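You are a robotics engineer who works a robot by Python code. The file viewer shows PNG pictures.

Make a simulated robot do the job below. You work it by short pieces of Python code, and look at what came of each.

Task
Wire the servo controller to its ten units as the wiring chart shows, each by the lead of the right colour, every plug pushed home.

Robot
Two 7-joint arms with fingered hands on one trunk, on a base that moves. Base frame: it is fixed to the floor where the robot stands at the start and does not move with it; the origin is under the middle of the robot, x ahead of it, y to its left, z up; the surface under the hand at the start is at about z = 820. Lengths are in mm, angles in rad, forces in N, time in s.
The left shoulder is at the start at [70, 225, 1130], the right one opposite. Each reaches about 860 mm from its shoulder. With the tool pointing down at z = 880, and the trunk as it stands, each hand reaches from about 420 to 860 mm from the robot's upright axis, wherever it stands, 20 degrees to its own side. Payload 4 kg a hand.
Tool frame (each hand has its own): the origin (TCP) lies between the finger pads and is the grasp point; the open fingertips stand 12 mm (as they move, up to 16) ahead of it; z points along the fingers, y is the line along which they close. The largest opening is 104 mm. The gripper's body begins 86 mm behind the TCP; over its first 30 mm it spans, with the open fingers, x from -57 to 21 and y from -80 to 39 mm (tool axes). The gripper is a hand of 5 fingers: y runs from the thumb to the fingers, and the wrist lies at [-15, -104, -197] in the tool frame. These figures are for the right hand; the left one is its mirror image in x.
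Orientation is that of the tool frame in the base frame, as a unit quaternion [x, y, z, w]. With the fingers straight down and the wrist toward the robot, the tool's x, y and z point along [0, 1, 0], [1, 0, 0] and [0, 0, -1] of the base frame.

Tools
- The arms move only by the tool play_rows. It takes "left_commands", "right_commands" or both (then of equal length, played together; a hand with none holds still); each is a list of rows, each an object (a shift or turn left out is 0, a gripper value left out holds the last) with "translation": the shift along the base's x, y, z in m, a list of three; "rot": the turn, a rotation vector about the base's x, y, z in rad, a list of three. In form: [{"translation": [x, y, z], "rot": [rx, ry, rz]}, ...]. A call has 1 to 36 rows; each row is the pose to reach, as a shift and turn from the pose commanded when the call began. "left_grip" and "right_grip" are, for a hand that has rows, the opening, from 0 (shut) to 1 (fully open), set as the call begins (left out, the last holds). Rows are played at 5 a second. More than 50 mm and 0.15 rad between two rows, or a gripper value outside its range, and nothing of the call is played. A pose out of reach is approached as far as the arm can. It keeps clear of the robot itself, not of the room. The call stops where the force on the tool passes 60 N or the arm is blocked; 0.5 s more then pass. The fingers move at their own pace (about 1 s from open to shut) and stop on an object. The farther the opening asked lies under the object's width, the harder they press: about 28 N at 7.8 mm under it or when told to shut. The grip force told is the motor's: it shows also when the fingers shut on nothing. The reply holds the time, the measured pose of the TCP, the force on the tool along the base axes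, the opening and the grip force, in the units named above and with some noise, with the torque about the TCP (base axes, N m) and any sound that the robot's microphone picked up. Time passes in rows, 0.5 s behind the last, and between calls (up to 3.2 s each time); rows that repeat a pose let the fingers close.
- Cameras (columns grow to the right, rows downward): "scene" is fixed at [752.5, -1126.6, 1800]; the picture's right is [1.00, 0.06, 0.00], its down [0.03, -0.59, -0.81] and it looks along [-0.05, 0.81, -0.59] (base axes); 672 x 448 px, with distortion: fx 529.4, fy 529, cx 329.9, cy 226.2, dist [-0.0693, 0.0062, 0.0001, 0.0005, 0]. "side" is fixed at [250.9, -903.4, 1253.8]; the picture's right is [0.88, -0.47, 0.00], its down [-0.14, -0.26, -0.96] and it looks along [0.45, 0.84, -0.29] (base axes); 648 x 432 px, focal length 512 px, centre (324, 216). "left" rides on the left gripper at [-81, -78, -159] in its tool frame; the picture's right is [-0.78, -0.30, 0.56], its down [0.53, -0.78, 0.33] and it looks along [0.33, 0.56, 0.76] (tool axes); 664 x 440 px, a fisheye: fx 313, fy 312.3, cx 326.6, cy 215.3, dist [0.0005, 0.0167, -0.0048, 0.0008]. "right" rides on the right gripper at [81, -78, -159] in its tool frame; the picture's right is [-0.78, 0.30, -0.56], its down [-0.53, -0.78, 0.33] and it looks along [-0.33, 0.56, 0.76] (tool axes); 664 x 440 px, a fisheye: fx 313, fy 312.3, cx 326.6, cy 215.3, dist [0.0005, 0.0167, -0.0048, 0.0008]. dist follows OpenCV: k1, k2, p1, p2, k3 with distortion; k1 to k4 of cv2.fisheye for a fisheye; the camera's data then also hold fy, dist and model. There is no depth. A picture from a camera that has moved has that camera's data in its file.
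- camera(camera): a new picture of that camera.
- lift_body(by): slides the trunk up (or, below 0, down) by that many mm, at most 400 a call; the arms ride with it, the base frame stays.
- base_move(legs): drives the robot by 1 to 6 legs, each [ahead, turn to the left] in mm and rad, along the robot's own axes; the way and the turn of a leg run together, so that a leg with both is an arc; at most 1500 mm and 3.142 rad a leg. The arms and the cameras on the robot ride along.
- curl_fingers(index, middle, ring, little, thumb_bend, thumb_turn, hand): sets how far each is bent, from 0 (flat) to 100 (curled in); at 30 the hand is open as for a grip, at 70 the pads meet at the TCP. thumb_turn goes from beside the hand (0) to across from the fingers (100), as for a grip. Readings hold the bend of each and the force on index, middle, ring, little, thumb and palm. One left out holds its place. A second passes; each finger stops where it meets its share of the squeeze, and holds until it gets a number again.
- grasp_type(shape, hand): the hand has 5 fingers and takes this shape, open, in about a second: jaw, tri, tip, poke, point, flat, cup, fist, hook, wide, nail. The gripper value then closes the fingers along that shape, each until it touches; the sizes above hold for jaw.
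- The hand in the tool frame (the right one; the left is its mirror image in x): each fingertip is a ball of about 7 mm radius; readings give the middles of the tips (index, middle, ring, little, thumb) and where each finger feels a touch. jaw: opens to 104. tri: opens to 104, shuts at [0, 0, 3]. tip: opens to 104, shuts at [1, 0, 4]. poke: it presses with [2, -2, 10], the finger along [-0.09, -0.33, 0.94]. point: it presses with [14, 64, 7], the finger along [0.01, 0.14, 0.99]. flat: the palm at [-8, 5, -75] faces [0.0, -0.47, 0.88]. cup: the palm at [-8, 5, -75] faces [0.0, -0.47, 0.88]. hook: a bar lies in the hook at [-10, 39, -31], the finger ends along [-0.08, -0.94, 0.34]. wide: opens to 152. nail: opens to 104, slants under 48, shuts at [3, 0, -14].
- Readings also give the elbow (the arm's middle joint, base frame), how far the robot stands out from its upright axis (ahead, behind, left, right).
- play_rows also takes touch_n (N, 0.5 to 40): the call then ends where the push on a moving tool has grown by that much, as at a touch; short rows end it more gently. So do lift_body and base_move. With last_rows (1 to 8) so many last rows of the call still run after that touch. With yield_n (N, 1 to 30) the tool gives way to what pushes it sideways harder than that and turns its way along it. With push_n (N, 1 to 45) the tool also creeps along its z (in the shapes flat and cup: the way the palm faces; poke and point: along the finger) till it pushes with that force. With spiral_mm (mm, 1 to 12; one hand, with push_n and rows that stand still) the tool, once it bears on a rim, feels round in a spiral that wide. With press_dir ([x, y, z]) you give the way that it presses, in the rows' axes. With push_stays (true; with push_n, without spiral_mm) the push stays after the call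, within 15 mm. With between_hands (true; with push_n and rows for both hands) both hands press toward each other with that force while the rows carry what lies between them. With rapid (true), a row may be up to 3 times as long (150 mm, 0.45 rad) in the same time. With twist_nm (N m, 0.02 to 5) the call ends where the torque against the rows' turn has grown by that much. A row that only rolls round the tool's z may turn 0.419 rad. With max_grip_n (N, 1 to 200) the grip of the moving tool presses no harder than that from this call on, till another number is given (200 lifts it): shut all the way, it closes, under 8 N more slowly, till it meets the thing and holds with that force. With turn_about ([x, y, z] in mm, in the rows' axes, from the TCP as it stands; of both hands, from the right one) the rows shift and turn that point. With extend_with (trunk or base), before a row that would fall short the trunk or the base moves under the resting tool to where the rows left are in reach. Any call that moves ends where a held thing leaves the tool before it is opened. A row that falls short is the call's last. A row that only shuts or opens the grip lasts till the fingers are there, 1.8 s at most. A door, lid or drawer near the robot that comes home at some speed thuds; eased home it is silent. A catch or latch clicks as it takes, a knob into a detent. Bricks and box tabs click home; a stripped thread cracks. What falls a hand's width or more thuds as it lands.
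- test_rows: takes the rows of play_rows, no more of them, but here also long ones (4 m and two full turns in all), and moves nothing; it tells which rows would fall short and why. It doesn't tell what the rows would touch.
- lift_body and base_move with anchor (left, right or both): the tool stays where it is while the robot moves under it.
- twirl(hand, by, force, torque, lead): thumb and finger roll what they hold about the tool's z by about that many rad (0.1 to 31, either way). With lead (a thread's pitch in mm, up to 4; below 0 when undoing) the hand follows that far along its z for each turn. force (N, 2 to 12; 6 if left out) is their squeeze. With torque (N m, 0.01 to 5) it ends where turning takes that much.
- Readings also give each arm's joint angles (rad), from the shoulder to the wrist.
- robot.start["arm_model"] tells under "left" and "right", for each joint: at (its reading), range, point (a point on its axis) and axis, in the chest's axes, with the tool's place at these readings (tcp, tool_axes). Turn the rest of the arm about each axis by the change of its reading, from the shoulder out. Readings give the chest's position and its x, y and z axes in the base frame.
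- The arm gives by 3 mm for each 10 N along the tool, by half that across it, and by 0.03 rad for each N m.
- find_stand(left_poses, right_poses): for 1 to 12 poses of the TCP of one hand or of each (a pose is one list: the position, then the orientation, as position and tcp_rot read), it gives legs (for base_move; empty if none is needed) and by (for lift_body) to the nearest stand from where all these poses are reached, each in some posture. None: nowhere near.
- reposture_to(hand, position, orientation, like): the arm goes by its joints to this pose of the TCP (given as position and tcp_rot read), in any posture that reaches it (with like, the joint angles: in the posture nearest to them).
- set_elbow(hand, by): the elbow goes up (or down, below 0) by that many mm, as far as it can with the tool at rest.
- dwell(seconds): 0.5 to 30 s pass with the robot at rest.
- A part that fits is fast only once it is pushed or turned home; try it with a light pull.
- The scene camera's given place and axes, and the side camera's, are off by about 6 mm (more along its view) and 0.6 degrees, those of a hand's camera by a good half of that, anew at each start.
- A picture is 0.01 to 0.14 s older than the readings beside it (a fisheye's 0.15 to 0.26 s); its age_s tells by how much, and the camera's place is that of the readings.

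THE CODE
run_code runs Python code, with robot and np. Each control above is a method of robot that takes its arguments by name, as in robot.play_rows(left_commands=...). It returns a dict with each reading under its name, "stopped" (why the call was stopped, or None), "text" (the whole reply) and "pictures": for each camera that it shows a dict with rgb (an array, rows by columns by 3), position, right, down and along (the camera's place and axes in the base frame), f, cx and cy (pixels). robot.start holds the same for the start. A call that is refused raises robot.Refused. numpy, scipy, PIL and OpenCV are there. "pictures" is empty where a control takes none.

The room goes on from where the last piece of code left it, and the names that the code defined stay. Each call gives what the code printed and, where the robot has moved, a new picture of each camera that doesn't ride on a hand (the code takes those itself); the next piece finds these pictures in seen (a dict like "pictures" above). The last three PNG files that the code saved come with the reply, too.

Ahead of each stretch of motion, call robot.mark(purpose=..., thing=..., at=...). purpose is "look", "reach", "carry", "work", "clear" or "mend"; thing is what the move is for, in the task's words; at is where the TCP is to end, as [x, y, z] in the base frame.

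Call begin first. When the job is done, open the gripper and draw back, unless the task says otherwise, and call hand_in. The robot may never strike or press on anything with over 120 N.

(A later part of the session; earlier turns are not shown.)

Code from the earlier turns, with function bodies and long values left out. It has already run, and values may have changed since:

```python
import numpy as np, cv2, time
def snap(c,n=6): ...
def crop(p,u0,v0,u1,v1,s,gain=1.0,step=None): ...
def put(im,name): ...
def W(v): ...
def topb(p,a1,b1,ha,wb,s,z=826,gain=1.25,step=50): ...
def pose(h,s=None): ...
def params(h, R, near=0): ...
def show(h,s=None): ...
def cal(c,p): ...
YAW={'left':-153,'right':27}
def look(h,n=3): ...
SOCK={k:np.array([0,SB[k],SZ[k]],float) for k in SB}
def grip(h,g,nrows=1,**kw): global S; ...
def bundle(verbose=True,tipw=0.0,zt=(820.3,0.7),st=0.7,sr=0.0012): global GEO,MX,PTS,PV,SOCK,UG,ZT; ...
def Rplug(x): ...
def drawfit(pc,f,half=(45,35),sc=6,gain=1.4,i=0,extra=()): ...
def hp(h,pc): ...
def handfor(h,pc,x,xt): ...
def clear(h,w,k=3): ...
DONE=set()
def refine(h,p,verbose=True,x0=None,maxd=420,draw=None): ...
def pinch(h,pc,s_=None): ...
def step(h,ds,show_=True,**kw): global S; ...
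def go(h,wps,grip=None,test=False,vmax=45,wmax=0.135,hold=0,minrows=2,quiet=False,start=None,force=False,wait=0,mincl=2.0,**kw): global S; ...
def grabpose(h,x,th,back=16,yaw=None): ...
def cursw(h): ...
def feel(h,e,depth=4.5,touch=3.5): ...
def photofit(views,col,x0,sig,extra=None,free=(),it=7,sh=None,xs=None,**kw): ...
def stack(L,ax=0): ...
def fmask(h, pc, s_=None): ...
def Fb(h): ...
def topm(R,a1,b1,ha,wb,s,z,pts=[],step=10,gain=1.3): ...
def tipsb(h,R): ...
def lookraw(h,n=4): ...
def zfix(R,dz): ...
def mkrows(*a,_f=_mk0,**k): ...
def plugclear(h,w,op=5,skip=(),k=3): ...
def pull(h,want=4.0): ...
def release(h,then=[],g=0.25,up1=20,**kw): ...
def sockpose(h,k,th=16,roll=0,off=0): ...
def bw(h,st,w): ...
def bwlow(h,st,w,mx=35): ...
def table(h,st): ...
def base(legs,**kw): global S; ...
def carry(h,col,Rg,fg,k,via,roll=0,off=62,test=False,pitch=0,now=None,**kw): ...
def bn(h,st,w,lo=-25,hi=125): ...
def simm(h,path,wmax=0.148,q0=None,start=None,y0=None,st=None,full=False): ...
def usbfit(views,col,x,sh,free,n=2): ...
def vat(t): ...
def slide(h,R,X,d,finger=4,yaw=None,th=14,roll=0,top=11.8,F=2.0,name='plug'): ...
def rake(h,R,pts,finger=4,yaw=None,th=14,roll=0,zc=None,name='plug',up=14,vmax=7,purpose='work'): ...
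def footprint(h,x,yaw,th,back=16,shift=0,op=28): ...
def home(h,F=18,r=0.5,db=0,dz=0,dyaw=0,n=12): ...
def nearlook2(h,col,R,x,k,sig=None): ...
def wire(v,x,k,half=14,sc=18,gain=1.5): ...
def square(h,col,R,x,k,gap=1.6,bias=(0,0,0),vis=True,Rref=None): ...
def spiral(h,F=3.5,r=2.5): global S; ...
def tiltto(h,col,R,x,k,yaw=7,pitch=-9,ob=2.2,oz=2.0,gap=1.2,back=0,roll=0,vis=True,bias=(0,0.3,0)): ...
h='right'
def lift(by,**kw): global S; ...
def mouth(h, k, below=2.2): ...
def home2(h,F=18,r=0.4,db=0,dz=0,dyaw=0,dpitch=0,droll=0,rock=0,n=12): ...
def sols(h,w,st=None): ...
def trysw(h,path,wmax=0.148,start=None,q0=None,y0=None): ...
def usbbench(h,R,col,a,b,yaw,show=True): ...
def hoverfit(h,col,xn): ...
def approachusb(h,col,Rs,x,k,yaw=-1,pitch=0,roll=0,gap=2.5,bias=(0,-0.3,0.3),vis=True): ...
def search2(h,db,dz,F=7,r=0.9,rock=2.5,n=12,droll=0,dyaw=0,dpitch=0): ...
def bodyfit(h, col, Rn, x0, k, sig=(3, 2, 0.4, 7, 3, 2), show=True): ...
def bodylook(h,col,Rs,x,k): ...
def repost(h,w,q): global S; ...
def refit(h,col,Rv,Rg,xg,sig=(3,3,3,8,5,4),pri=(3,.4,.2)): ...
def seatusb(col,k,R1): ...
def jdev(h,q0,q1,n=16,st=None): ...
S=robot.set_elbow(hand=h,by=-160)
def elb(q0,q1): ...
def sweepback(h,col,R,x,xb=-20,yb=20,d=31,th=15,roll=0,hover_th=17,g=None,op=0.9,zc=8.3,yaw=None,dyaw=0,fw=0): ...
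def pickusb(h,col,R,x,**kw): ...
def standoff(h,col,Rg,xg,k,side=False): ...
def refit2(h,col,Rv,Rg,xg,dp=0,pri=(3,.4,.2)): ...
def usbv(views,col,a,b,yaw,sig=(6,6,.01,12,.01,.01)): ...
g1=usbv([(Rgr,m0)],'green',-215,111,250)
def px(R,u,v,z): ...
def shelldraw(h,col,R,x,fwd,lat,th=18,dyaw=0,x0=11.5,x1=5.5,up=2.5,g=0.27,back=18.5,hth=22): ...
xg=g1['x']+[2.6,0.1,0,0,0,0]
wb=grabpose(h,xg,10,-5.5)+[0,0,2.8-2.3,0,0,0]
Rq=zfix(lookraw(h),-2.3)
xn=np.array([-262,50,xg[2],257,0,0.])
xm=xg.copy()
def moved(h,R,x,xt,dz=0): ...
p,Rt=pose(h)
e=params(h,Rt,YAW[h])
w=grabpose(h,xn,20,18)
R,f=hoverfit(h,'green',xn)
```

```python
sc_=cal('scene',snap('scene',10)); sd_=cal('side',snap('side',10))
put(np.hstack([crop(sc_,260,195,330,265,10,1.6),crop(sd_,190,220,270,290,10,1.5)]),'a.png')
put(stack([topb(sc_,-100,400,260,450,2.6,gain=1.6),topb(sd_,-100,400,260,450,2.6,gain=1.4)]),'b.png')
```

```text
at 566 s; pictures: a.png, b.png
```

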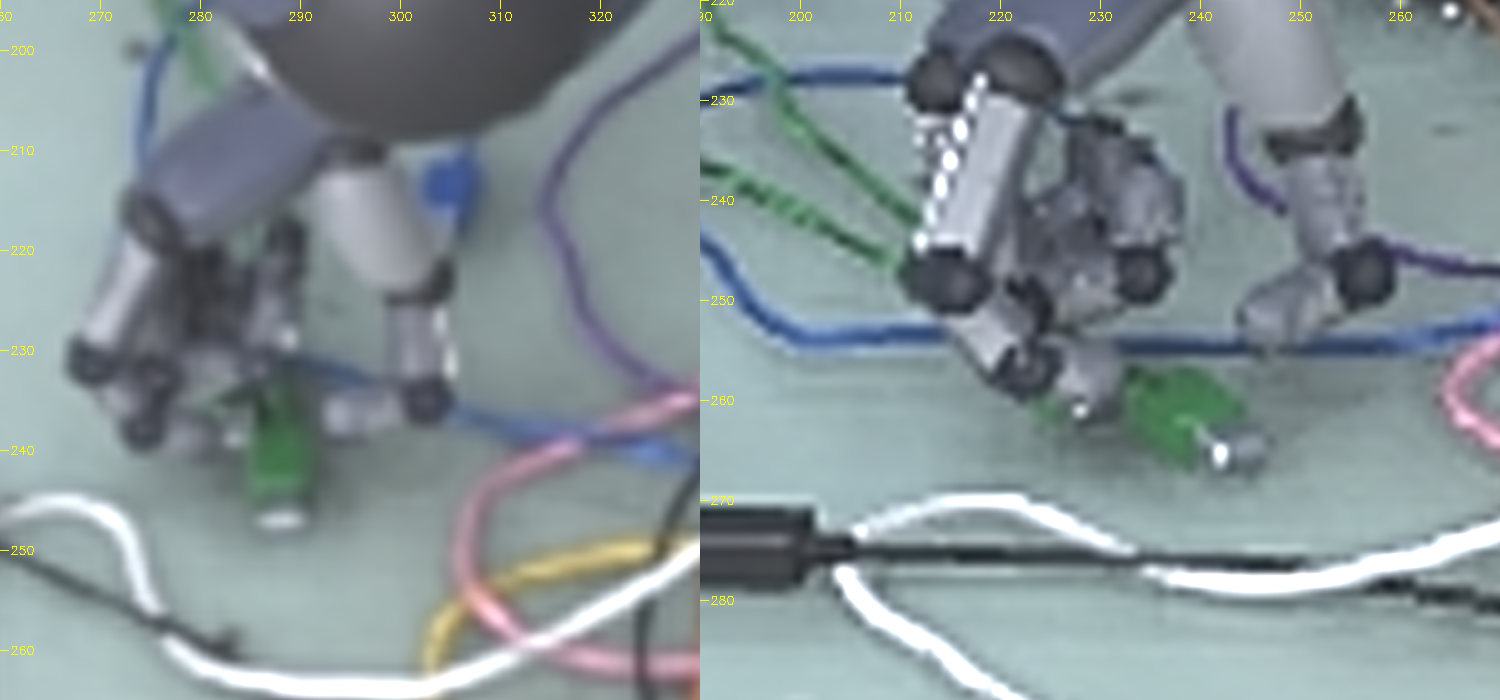

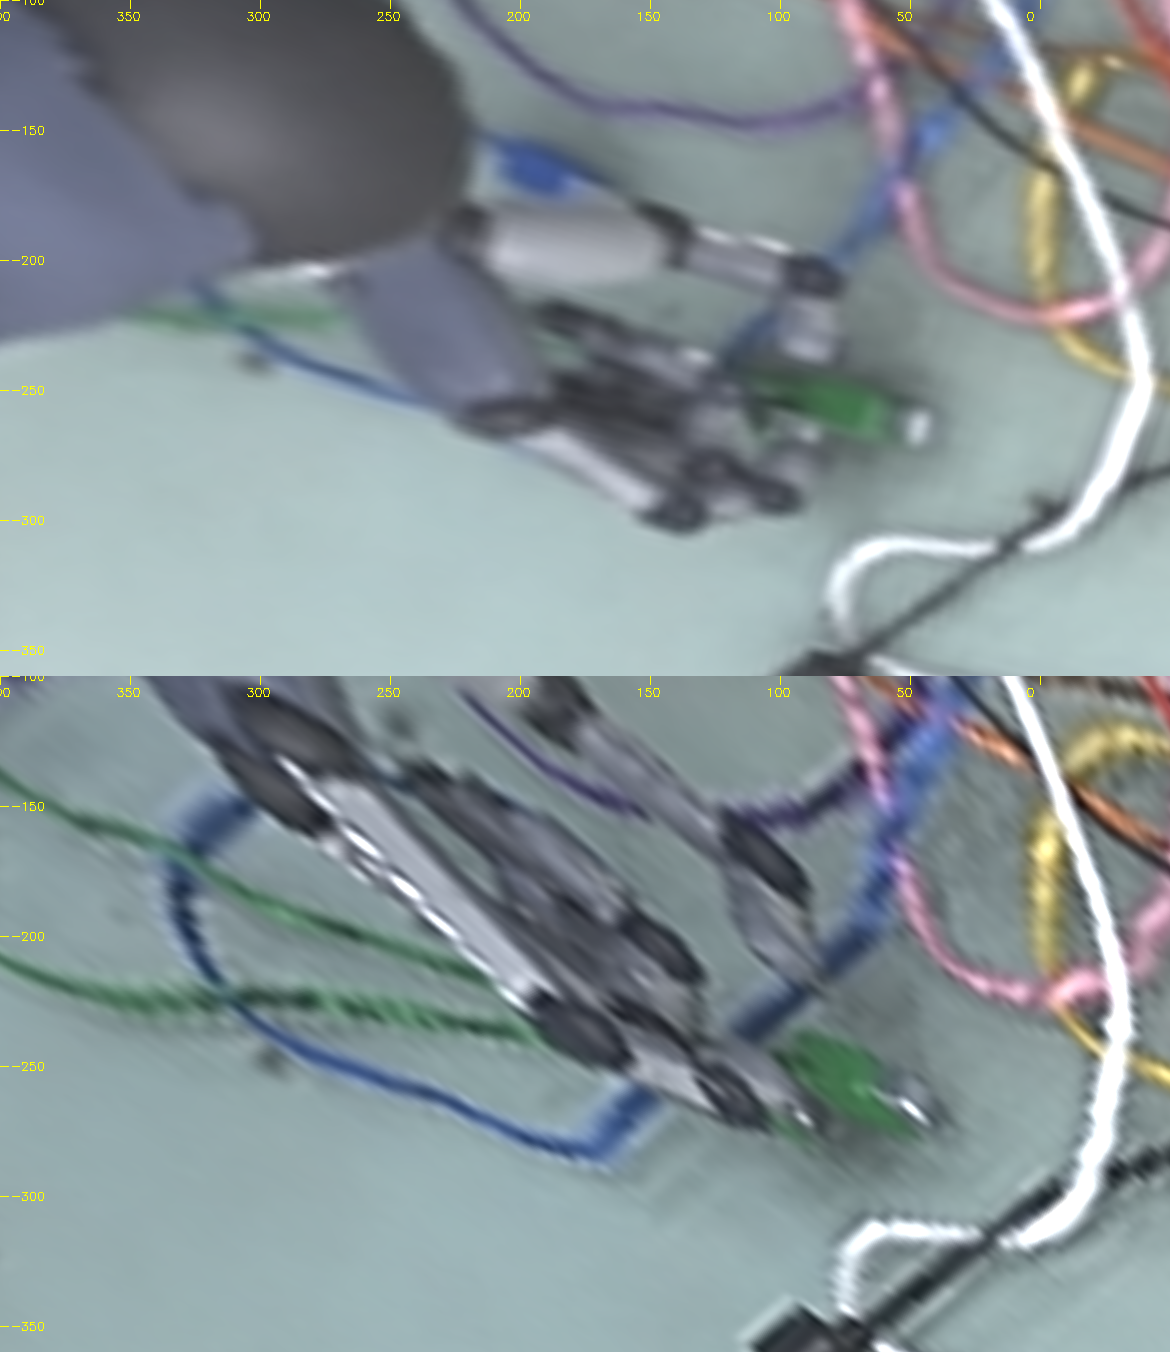

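```python
x=f['x'].copy(); x[:2]=[-262.7,56.9]; x[3]=255.3
Rg,fg=pickusb(h,'green',R,x,th=16,back=17,shift=0.5)
```

```text
grab [-259.35   72.44  813.91  255.3    16.      0.  ] [(90.2, 'wrist', 'ctrl'), (102.1, 'wrist', 'fins')]
   >> stopped in row 8 (right hand): the force on the tool changed by as much as was asked; the commanded pose now lies on the row's line, as far along as the tool got
   at [-258.44   72.05  815.3 ] tips [1.7, 21.1, -13.9] [1.7, -22.1, -14.7] [None, None, [-31.9, 19.2, -29.2], None, None]
right t 571.1 p [-258.39   71.16  814.8 ] ypr [-104.51   16.2    -0.31] F [ 0.38 -0.38  3.3 ] T [0.04 0.03 0.05] open 10.8 grip 28.2 stopped None
   q [0.162, 0.756, -0.524, 1.304, 1.386, -1.593, -1.789] elbow [-278.03 -135.92 1132.2 ] ff [25.8, 0.1, 0.1, 0.0, 26.4, 0.0] chest [-707.46   30.97 1370.6 ]
   tips [3.3, 13.0, -13.9] [3.4, -15.0, -15.5] [[-0.8, 8.6, -8.8], None, None, None, [-0.6, -8.7, -10.0]]
held [-262.72   55.11  825.57  252.86   -0.     -0.  ] 0.19 19 dz -2.6 pinch in plug [-16.72   0.06   2.  ]
photo [-263.01   55.24  825.57  253.56   -0.     -0.  ] 3.1 pinch in plug [-16.68   0.57   2.  ]
photo [-263.05   55.63  825.57  253.21    0.      0.  ] 3.15 pinch in plug [-16.32   0.62   2.  ]
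at 571 s; pictures: scene, side, a.png
```

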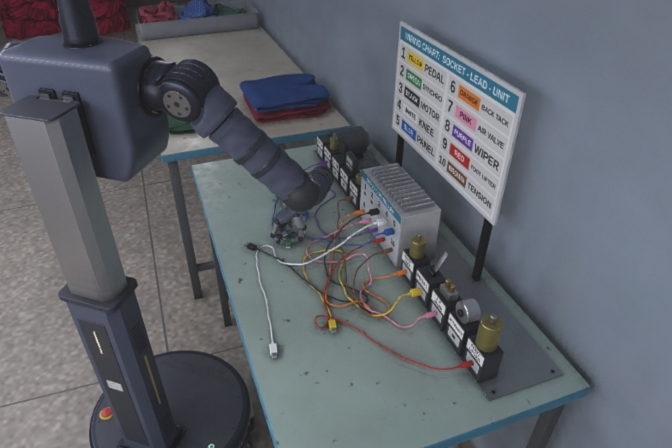

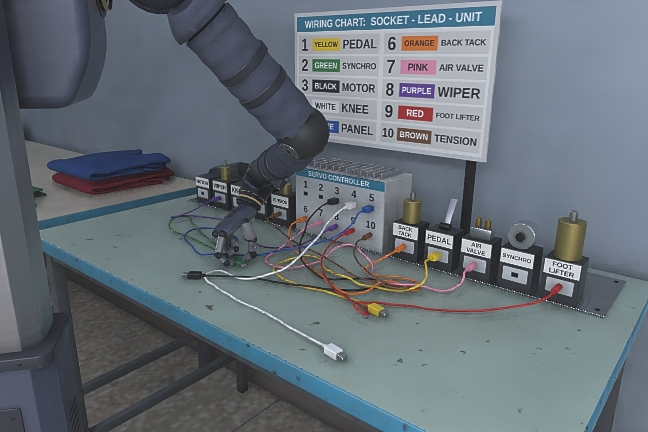

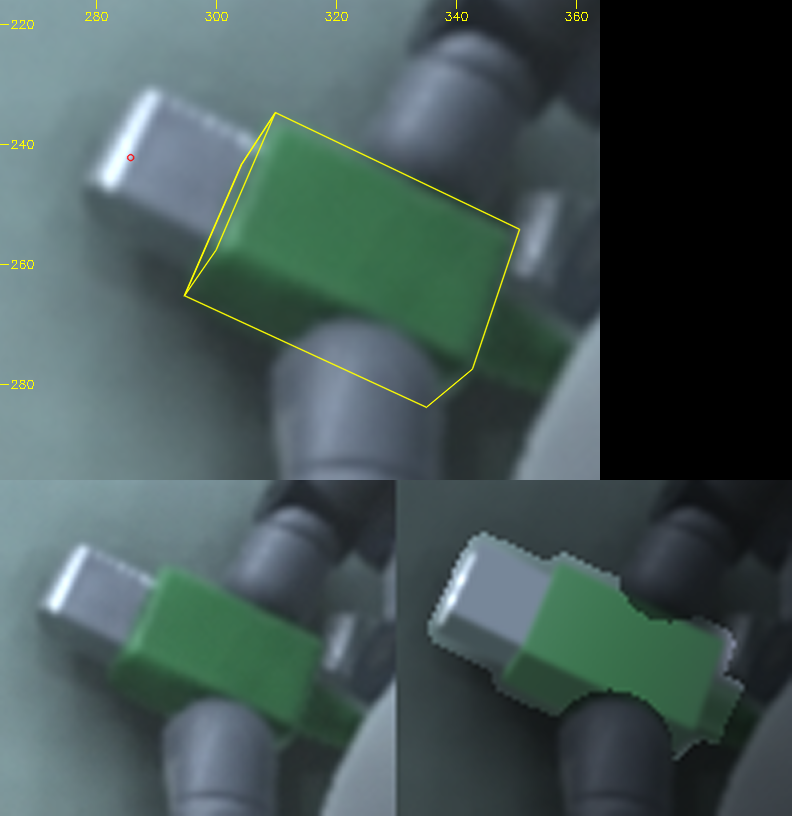

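```python
Rg=zfix(dict(cal(h,Rg['raw']|{'rgb':Rg['rgb']}),raw=Rg['raw'],S=Rg['S']),-1.9)
y=fg['x']
for _ in range(2): fg=photofit([(Rg,fmask(h,Rg))],'green',y,[3,3,.01,10,.01,.01],xmin=-28); y=fg['x']
print(y,fg['rms'],Rplug(y).T@(pinch(h,Rg)-y[:3]))
sk=SOCK['2']
w=handfor(h,Rg,fg['x'],[sk[0]-58,sk[1],sk[2],0,0,0]); print(w,clear(h,w+[57,0,0,0,0,0]),plugclear(h,w+[57,0,0,0,0,0],10),YAW)
w0=np.r_[pose(h)[0]+[0,0,14],params(h,pose(h)[1],YAW[h])]
for via in ([[-256,88,895,235,18,6],[-235,115,975,170,22,18],[-170,90,995,90,26,22],[-120,58,960,28,24,14]],):
    o,Pm=trysw(h,[w0]+via+[w],wmax=0.142)
sols(h,w)
```

```text
[-263.39   55.42  825.57  253.82   -0.     -0.  ] 2.887650313019698 [-16.61   1.07   2.74]
[-78.87  46.47 916.32   1.54  16.26  -0.24] [(10.4, 'thIP', 'ctrl'), (11.5, 'tipT', 'ctrl'), (12.6, 'idxPIP', 'ctrl')] [(4.6, 'iDIP', '3'), (11.4, 'iPIP', '3'), (20.0, 'mid', '3')] {'left': np.float64(81.36347999443228), 'right': np.float64(255.47621420378488)}
35 [0.63 0.74 2.06 0.3  1.4  0.01 0.75] err 0 end [ 0.11  0.34  0.12  1.61 -0.37 -1.99  2.25] clr (67.4, 'thIP', 'ctrl') dq 0.17 every row is in reach
  sw -120 [ 1.45 -0.26  2.31  1.61 -2.46 -0.45  2.01] 0.14 1317
  sw -40 [ 0.47 -0.31  0.93  1.61 -1.22 -1.42  1.7 ] 0.09 1092
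  sw -20 [ 0.3  -0.14  0.64  1.61 -0.99 -1.65  1.81] 0.26 1061
  sw 0 [ 0.18  0.07  0.39  1.61 -0.72 -1.84  1.99] 0.16 1050
  sw 120 [ 1.33  1.04 -2.13  1.61  1.15 -1.49 -2.93] 0.07 1317
at 571 s; pictures: scene, side
```

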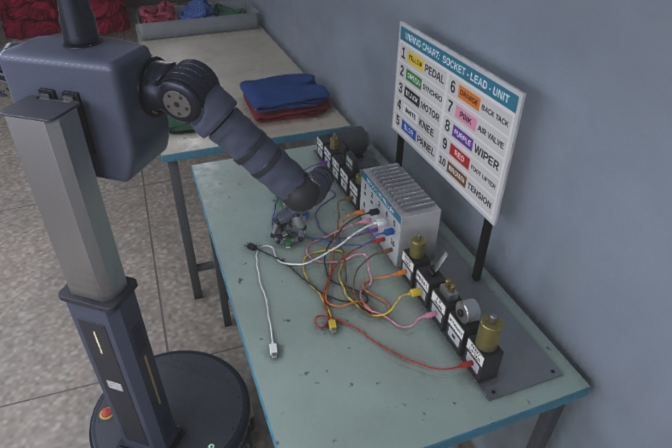

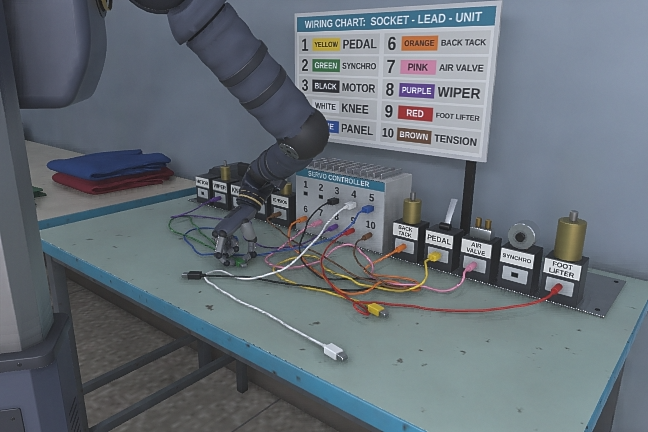

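```python
def swingcarry(h,col,Rg,k,via,w,off=58,wmax=0.142,up=12):
    st=hp(h,Rg); wps=[np.r_[st[0]+[0,0,up],params(h,st[1],YAW[h])]]+via+[w]
    rows,Pm=mkrows(h,wps,YAW[h],start=st,wmax=wmax); print(len(rows))
    robot.mark(purpose='carry',thing='%s plug to socket %s'%(col,k),at=W(w[:3]+[off,0,0]).tolist())
    go(h,wps,start=st,wmax=wmax,hold=min(2,36-len(rows))); print('swivel',cursw(h)[0])
swingcarry(h,'green',Rg,'2',via,w)
```

```text
35
right t 578.4 p [-80.78  48.38 914.5 ] ypr [ 1.53 15.88 -0.51] F [-0.42  0.29  0.  ] T [-0.04  0.01  0.  ] open 9.7 grip 28.1 stopped None
   q [0.11, 0.333, 0.117, 1.604, -0.37, -1.995, 2.246] elbow [-367.87  -70.64 1064.9 ] ff [25.3, 0.1, 0.0, 0.0, 25.3, 0.0] chest [-706.98   31.31 1370.3 ]
swivel 20
at 578 s; pictures: scene, side
```

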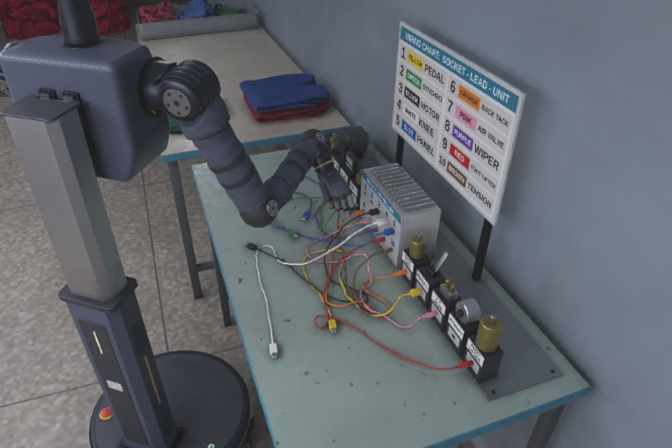

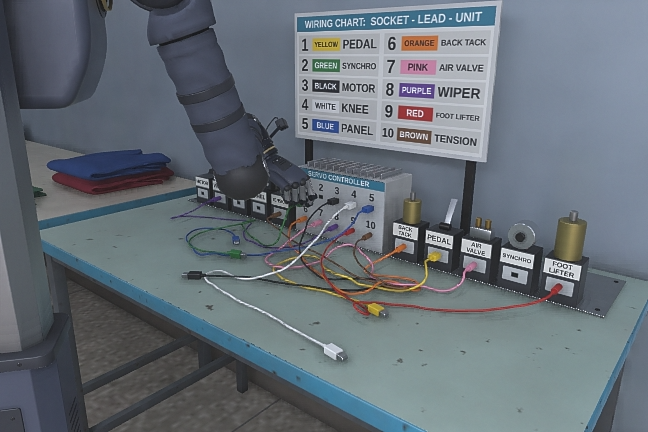

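```python
Rs,fs=standoff(h,'green',Rg,fg['x'],'2')
```

```text
refine n 124 ['1', '2', 'TENSION', 'ctrl'] [ 2.09 -0.38 -1.73] [0.1  0.08 0.1 ] sd [0.26 0.22 0.36] med 0.15 bias [ 0.19 -0.02]
rigid [-61.9   48.16 926.29   0.29  -0.29   0.03] 
photo [-61.3   49.24 925.45   1.66  -1.07   1.45] sd [0.04 0.07 0.14 0.12 0.17 0.31] 1.87 pinch in plug [-17.39   1.12   2.84] was [-16.61   1.07   2.74]
sock [ -5.2   46.44 928.63] tips [2.8, 11.7, -13.1] [3.4, -15.0, -15.5] [[0.4, 8.4, -7.8], None, None, None, [0.2, -9.0, -8.3]]
at 579 s; pictures: a.png, b.png
```

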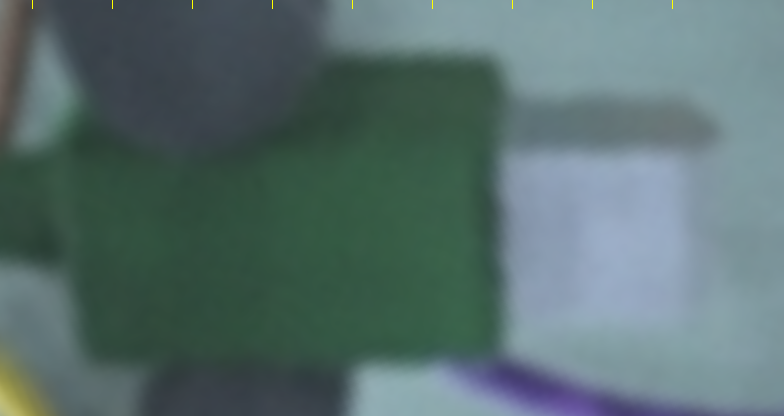

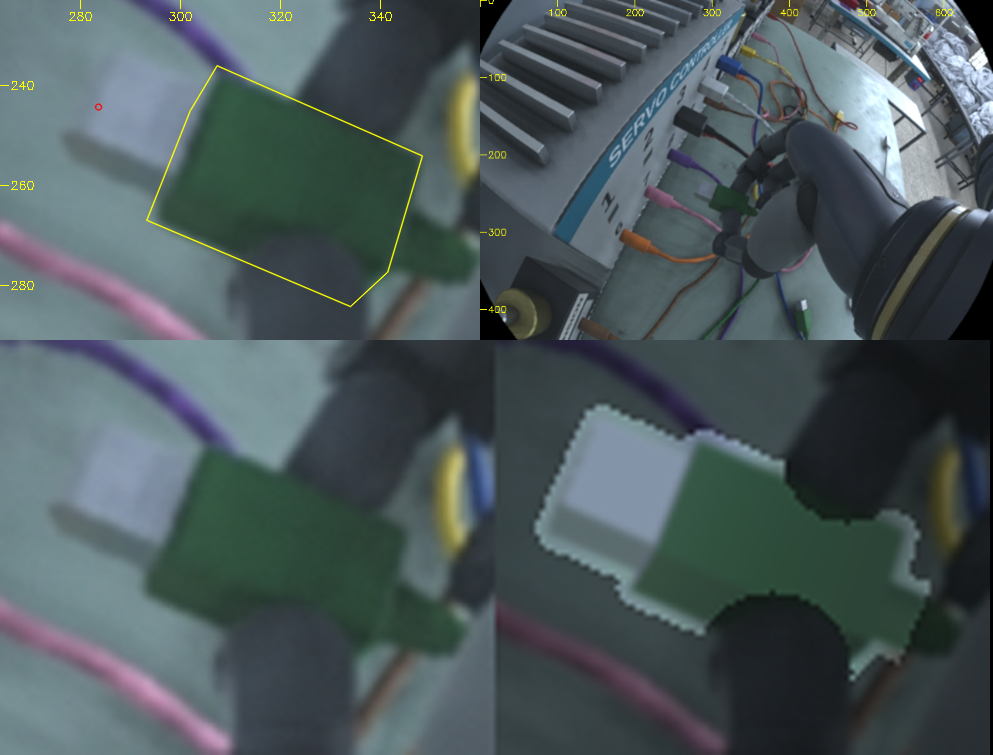

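```python
fs=refit2(h,'green',Rs,Rg,fg['x'],dp=-0.2); fs['x'][0]-=0.6
OFFP=Rplug(fs['x']).T@(pinch(h,Rs,Rs['S'])-fs['x'][:3])
Rn,fn,en=approachusb(h,'green',Rs,fs['x'],'2',yaw=-1.2,pitch=0.5,gap=3.3,bias=(0,-0.2,0.2))
```

```text
photo [-61.24  49.24 925.59   1.65  -0.49   0.03] 1.94 pinch in plug [-17.42   1.06   2.9 ]
to [-36.13  46.16 916.9   -1.02  16.96  -0.24] home clearance [(7.8, 'thIP', 'ctrl'), (9.8, 'tipT', 'ctrl')] [(4.5, 'iDIP', '3'), (11.9, 'iPIP', '3')]
{'TENSIONr': -1.0}
right t 580.6 p [-35.82  46.03 919.2 ] ypr [-1.2  16.97 -0.1 ] F [ 0.01  0.54 -0.1 ] T [-0.03  0.01  0.  ] open 9.7 grip 28.5 stopped None
   q [0.216, 0.368, 0.148, 1.447, -0.37, -1.943, 2.25] elbow [-334.19  -50.93 1074.2 ] ff [25.3, 0.1, 0.0, 0.1, 25.4, 0.0] chest [-707.23   30.98 1370.2 ]
near [ 1.97  1.85 -2.37] [-0.01  0.04  0.06] sd [0.29 0.1  0.21] {'c0l': 0.11, 'c10l': 0.07, 'c10r': -0.16, 'c11l': 0.15, 'c11r': 0.01, 'c1l': 0.28, 'c1r': -0.07, 'c2l': 0.14, 'c2r': -0.13, 'c3l': 0.27, 'c3r': -0.2, 'c4l': 0.11, 'c4r': -0.1, 'c5l': 0.09, 'c5r': -0.09, 'c6l': 0.17, 'c6r': -0.28, 'c7l': 0.08, 'c7r': -0.32, 'c8l': 0.07, 'c8r': -0.4, 'c9l': 0.05, 'c9r': -0.27, 'ctf': -0.02} table 0 None
rigid [-18.43  48.07 930.95  -1.4    0.53   0.13] [-1.23  1.33  2.43] 
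fit   [-18.03  48.06 930.59  -1.59  -0.68   1.46] 2.19 2008 tip-socket [-0.84  1.29  1.82]
at 581 s; pictures: scene, side, b.png
```

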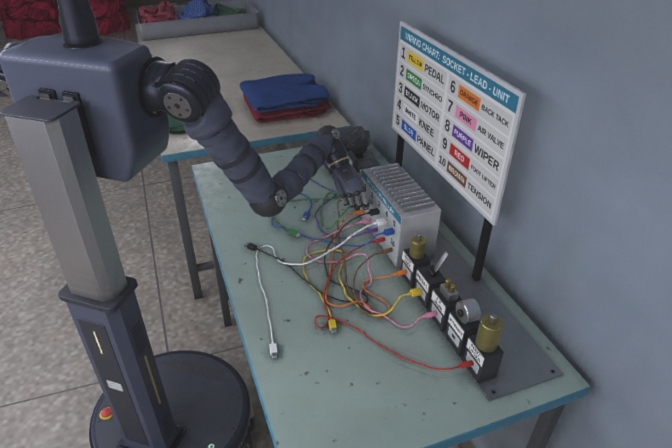

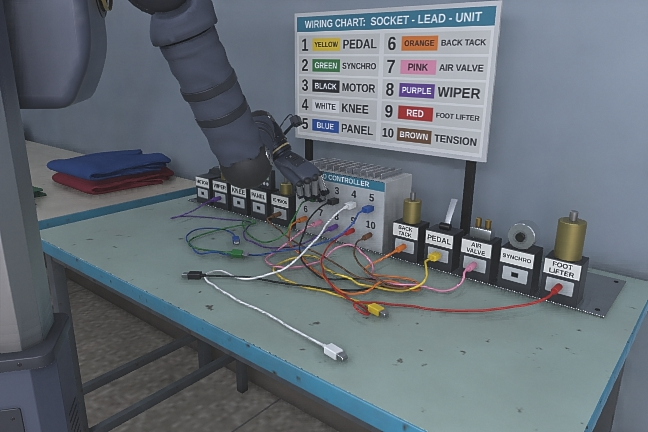

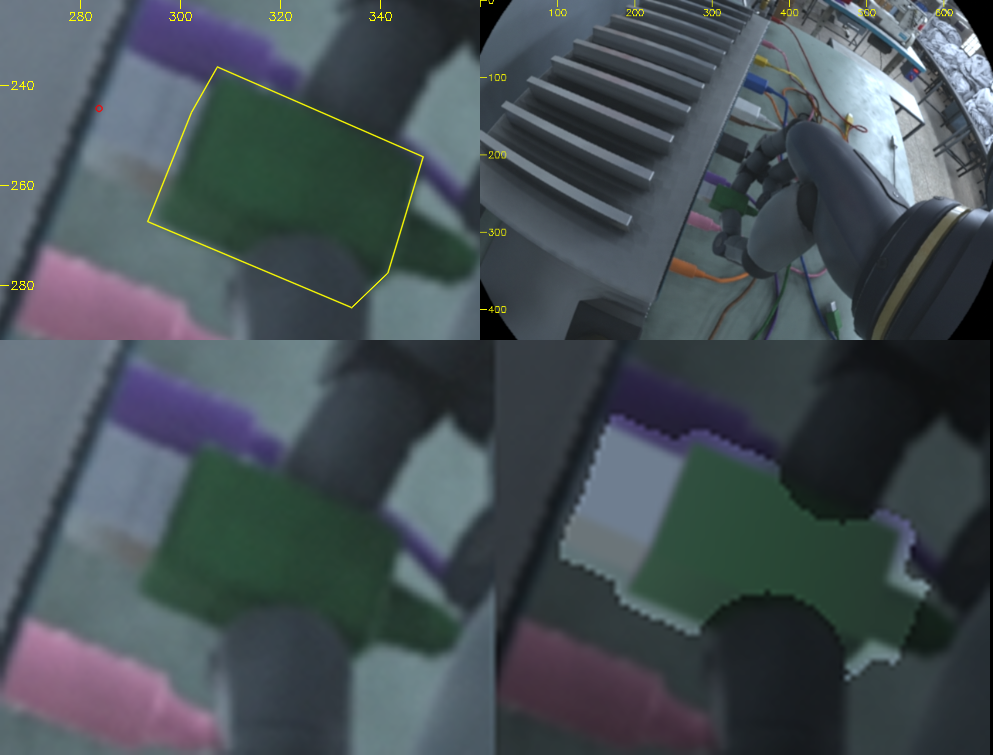

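```python
robot.mark(purpose='work',thing='green plug into socket 2',at=W(pose(h)[0]+[13,-1.5,-2]).tolist())
e=np.array([-1.2,1.3,2.2]); F0=Fb(h); feel(h,e-[0,-0.1,0.15],depth=4.5,touch=3.5); dF=Fb(h)-F0; print('dF',dF)
Rn2,f2,e2=bodylook(h,'green',Rs,fs['x'],'2'); mouth(h,'2')
```

```text
right t 582.6 p [-35.84  44.19 915.4 ] ypr [-1.2  16.97 -0.1 ] F [-0.14 -0.59 -0.1 ] T [-0.02 -0.02  0.01] open 9.7 grip 28.0 stopped stopped in row 7 (right hand): the force on the tool changed by as much as was asked; the commanded pose now lies on the row's line, as far along as the tool got
   q [0.211, 0.367, 0.152, 1.445, -0.372, -1.934, 2.251] elbow [-339.29  -55.5  1072.7 ] ff [25.4, 0.0, 0.1, 0.1, 25.3, 0.0] chest [-707.32   31.02 1370.2 ]
   tips [2.8, 11.7, -13.1] [2.1, -14.7, -14.5] [[-0.4, 8.4, -7.4], None, None, None, [-0.8, -8.8, -9.0]]
   >> stopped in row 7 (right hand): the force on the tool changed by as much as was asked; the commanded pose now lies on the row's line, as far along as the tool got
dF [-0.47 -0.94  0.24]
rigid tip-socket [-1.67 -0.94 -1.05]
body [-18.79  45.7  926.86  -1.28  -0.27   0.8 ] sd [0.06 0.11 0.22 0.22 0.39 0.61] 1.92 tip-socket [-1.6  -1.01 -1.83] pinch in plug [-17.42   1.08   2.58]
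   F [-0.14 -0.59 -0.1 ] mouth moment [-28. -25.  28.] (+b: socket wants nose down; +z: wants nose left)
at 583 s; pictures: scene, side, b.png
```

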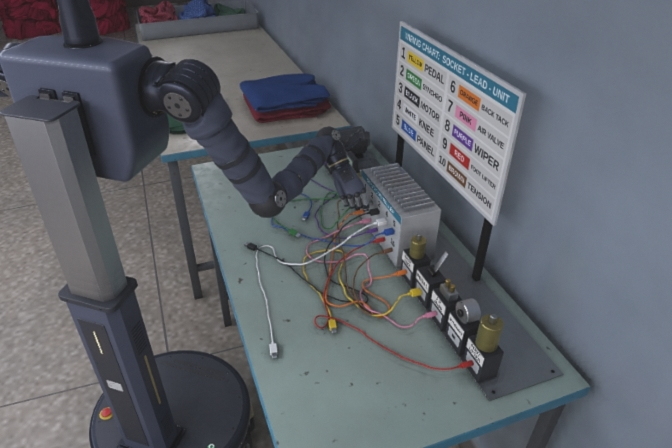

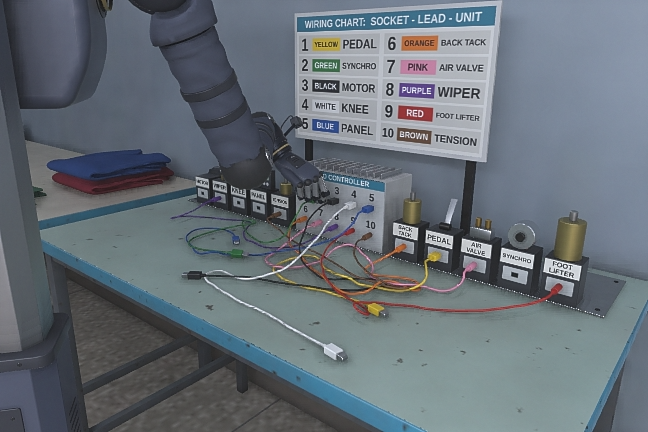

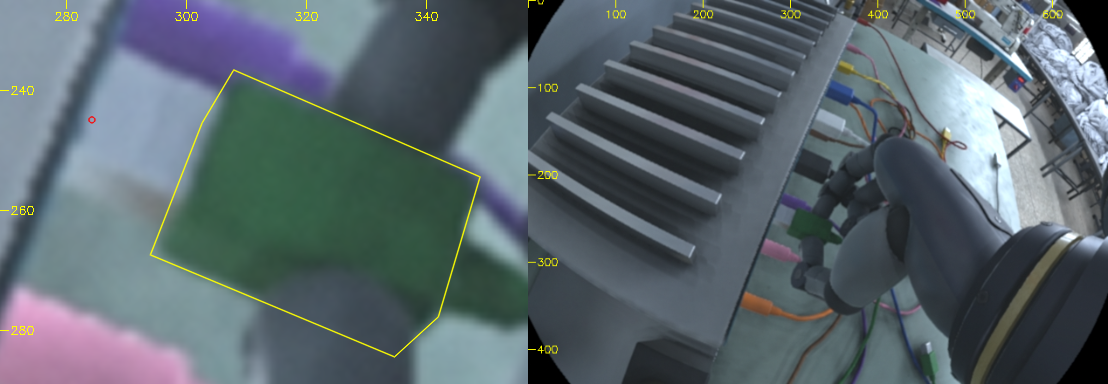

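```python
step(h,[[0.3,0.6,0.9],[0.8,0.8,1.3]],show_=False)
search2(h,0,0,F=6,r=0.8,rock=2.0,n=11)
Rn3,f3,e3=bodylook(h,'green',Rs,fs['x'],'2'); mouth(h,'2')
```

```text
right t 585.9 p [-29.48  45.62 917.3 ] ypr [-1.14 16.79 -0.43] F [-2.56 -0.65  0.2 ] T [-0.03 -0.03  0.01] open 9.7 grip 28.2 stopped None
   q [0.232, 0.374, 0.155, 1.414, -0.374, -1.923, 2.238] elbow [-335.76  -48.74 1076.5 ] ff [26.0, 0.0, 0.1, 0.0, 25.7, 0.0] chest [-709.02   30.87 1370.2 ]
   tips [3.1, 12.9, -13.2] [0.8, -15.2, -15.2] [[0.1, 8.3, -8.4], None, None, None, [-0.7, -9.1, -9.7]]
rigid tip-socket [ 5.26 -0.58  0.24]
body [-12.16  47.27 928.13   2.37  -1.24   1.47] sd [0.06 0.1  0.19 0.29 0.5  0.62] 1.89 tip-socket [ 5.02  1.33 -0.76] pinch in plug [-17.74   0.6    2.63]
   F [-2.56 -0.65  0.2 ] mouth moment [-42.   6.  23.] (+b: socket wants nose down; +z: wants nose left)
at 586 s; pictures: scene, side, b.png
```

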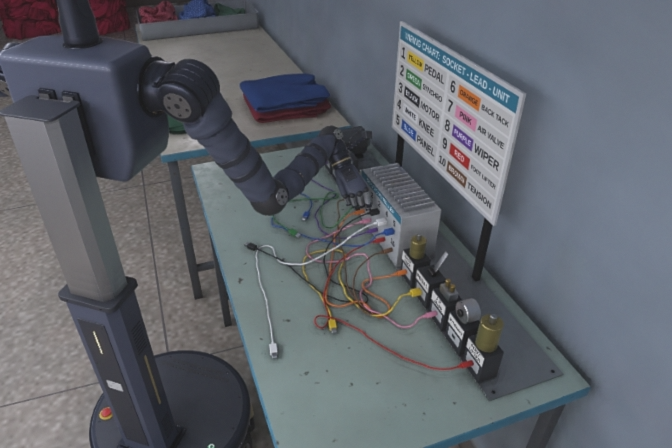

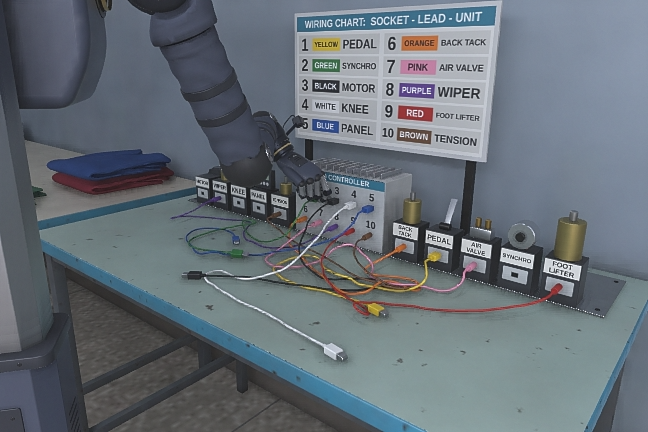

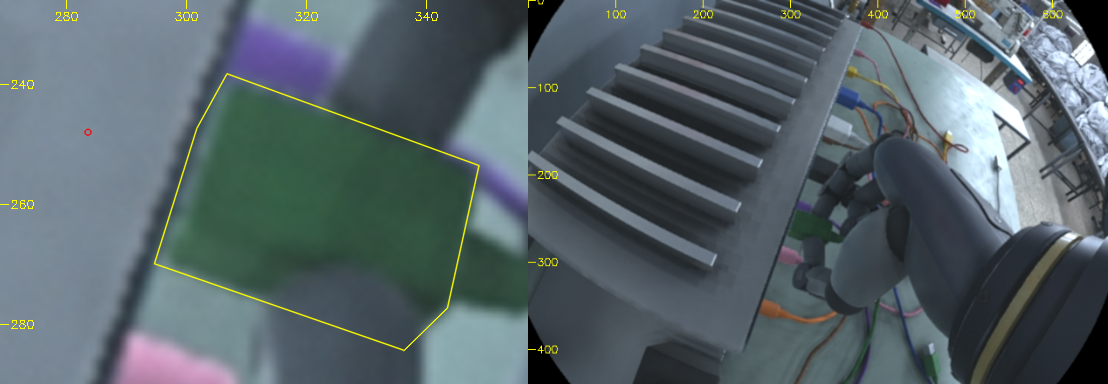

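```python
ok=home2(h,F=18.5,r=0.3,db=0.5,dz=0.1,dyaw=-2.5,rock=1.5,n=13); print(ok); mouth(h,'2')
P=look(h,3); put(crop(P,270,215,380,295,8,2.2),'b.png')
if ok: pull(h,4.2)
```

```text
right t 588.7 p [-20.14  44.59 918.1 ] ypr [-4.15 16.88 -0.83] F [-16.89  -1.41  -0.2 ] T [-0.03 -0.16 -0.08] open 9.9 grip 28.5 stopped None
   q [0.29, 0.374, 0.162, 1.328, -0.387, -1.918, 2.264] elbow [-321.32  -36.73 1081.3 ] ff [26.3, 0.0, 0.1, 0.0, 26.1, 0.1] chest [-712.72   30.6  1369.8 ]
   tips [3.1, 12.9, -13.2] [-1.4, -13.8, -15.0] [[-1.8, 8.3, -8.3], None, None, None, [-3.5, -8.9, -9.9]]
   >> heard: snap
True
   F [-16.56  -0.23  -0.42] mouth moment [-28.  22. -91.] (+b: socket wants nose down; +z: wants nose left)
right t 590.7 p [-21.64  44.9  918.4 ] ypr [-3.74 17.18 -0.47] F [4.87 0.21 0.9 ] T [-0.01  0.04  0.04] open 9.2 grip 28.2 stopped None
   q [0.271, 0.365, 0.166, 1.367, -0.394, -1.929, 2.262] elbow [-326.03  -38.1  1079.6 ] ff [25.7, 0.0, 0.0, 0.0, 26.3, 0.0] chest [-706.89   30.51 1368.2 ]
   tips [3.1, 11.7, -11.4] [1.6, -14.9, -14.9] [[-0.2, 6.6, -8.5], None, None, None, [-1.0, -9.6, -8.6]]
pull: force -16.6 -> 4.2 moved [-1.5   0.31  0.3 ]
at 591 s; pictures: scene, side, b.png
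```

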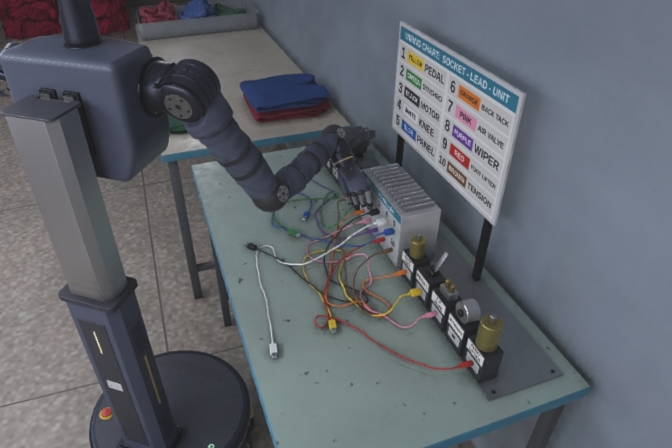

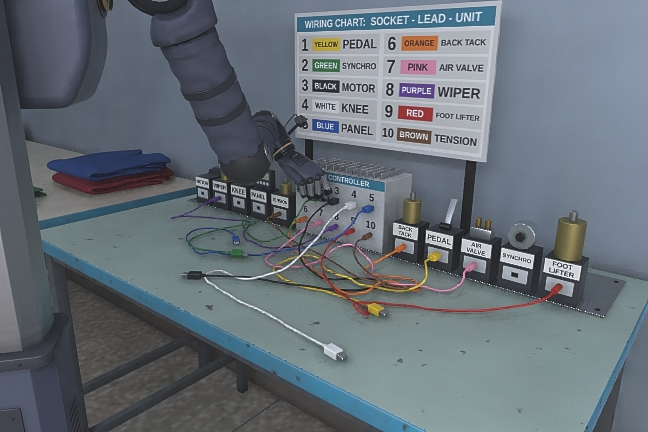

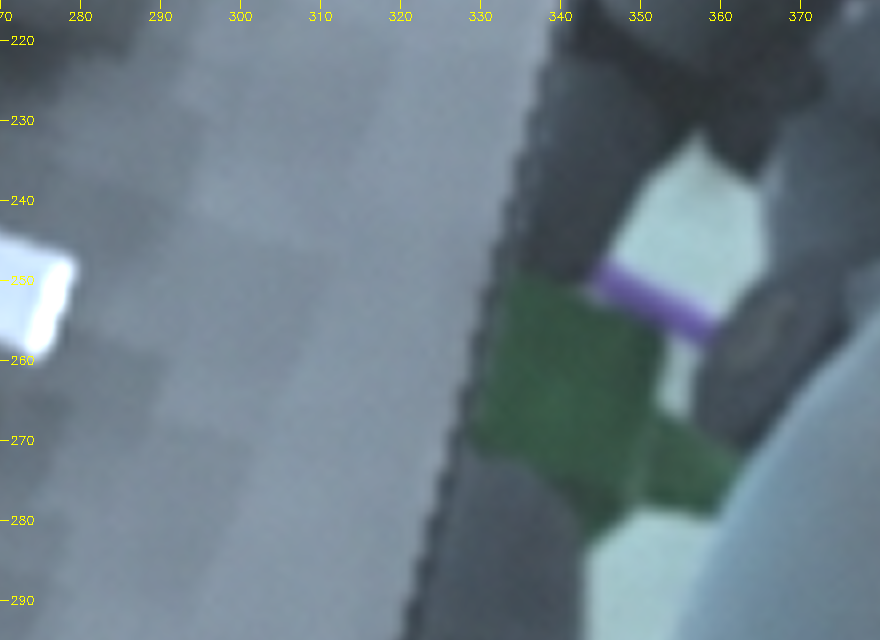

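```python
DONE.add('2')
robot.mark(purpose='clear',thing='green plug in socket 2',at=W([-120,50,965]).tolist())
release(h,then=[[-125,45,965,20,26,12]],g=0.18,hold=1)
P=look(h,4); R1=refine(h,P); R1['h']=h; R1['S']=P['S']
f=seatusb('green','2',R1); put(stack([drawfit(R1,f,(48,34),7,gain=1.4),crop(R1,0,0,664,440,1,1.3,100)],1),'a.png')
sc_=cal('scene',snap('scene',10)); sd_=cal('side',snap('side',10))
put(stack([topb(sc_,-20,520,420,900,1.6,gain=1.5),topb(sd_,-20,520,420,900,1.6,gain=1.3)]),'b.png')
```

```text
right t 594.4 p [-128.12   43.81  963.8 ] ypr [19.85 25.9  12.1 ] F [-0.62  0.59  0.5 ] T [-0.03  0.06 -0.02] open 18.4 grip 0.0 stopped None
   q [-0.188, 0.143, 0.332, 2.128, -0.36, -1.749, 1.957] elbow [-470.89 -115.79 1048.6 ] ff [0.0, 0.0, 0.1, 0.1, 0.0, 0.0] chest [-707.77   31.76 1370.5 ]
refine n 300 ['1', 'BACK', 'KNEE', 'PANEL', 'TENSION', 'ctrl'] [ 2.21  1.86 -1.75] [-0.08  0.13 -0.03] sd [0.28 0.25 0.15] med 0.14 bias [ 0.08 -0.13]
seat green 2 gap 0.43 [-1.56 -0.63  1.74] 2.15
at 594 s; pictures: scene, side, a.png, b.png
```

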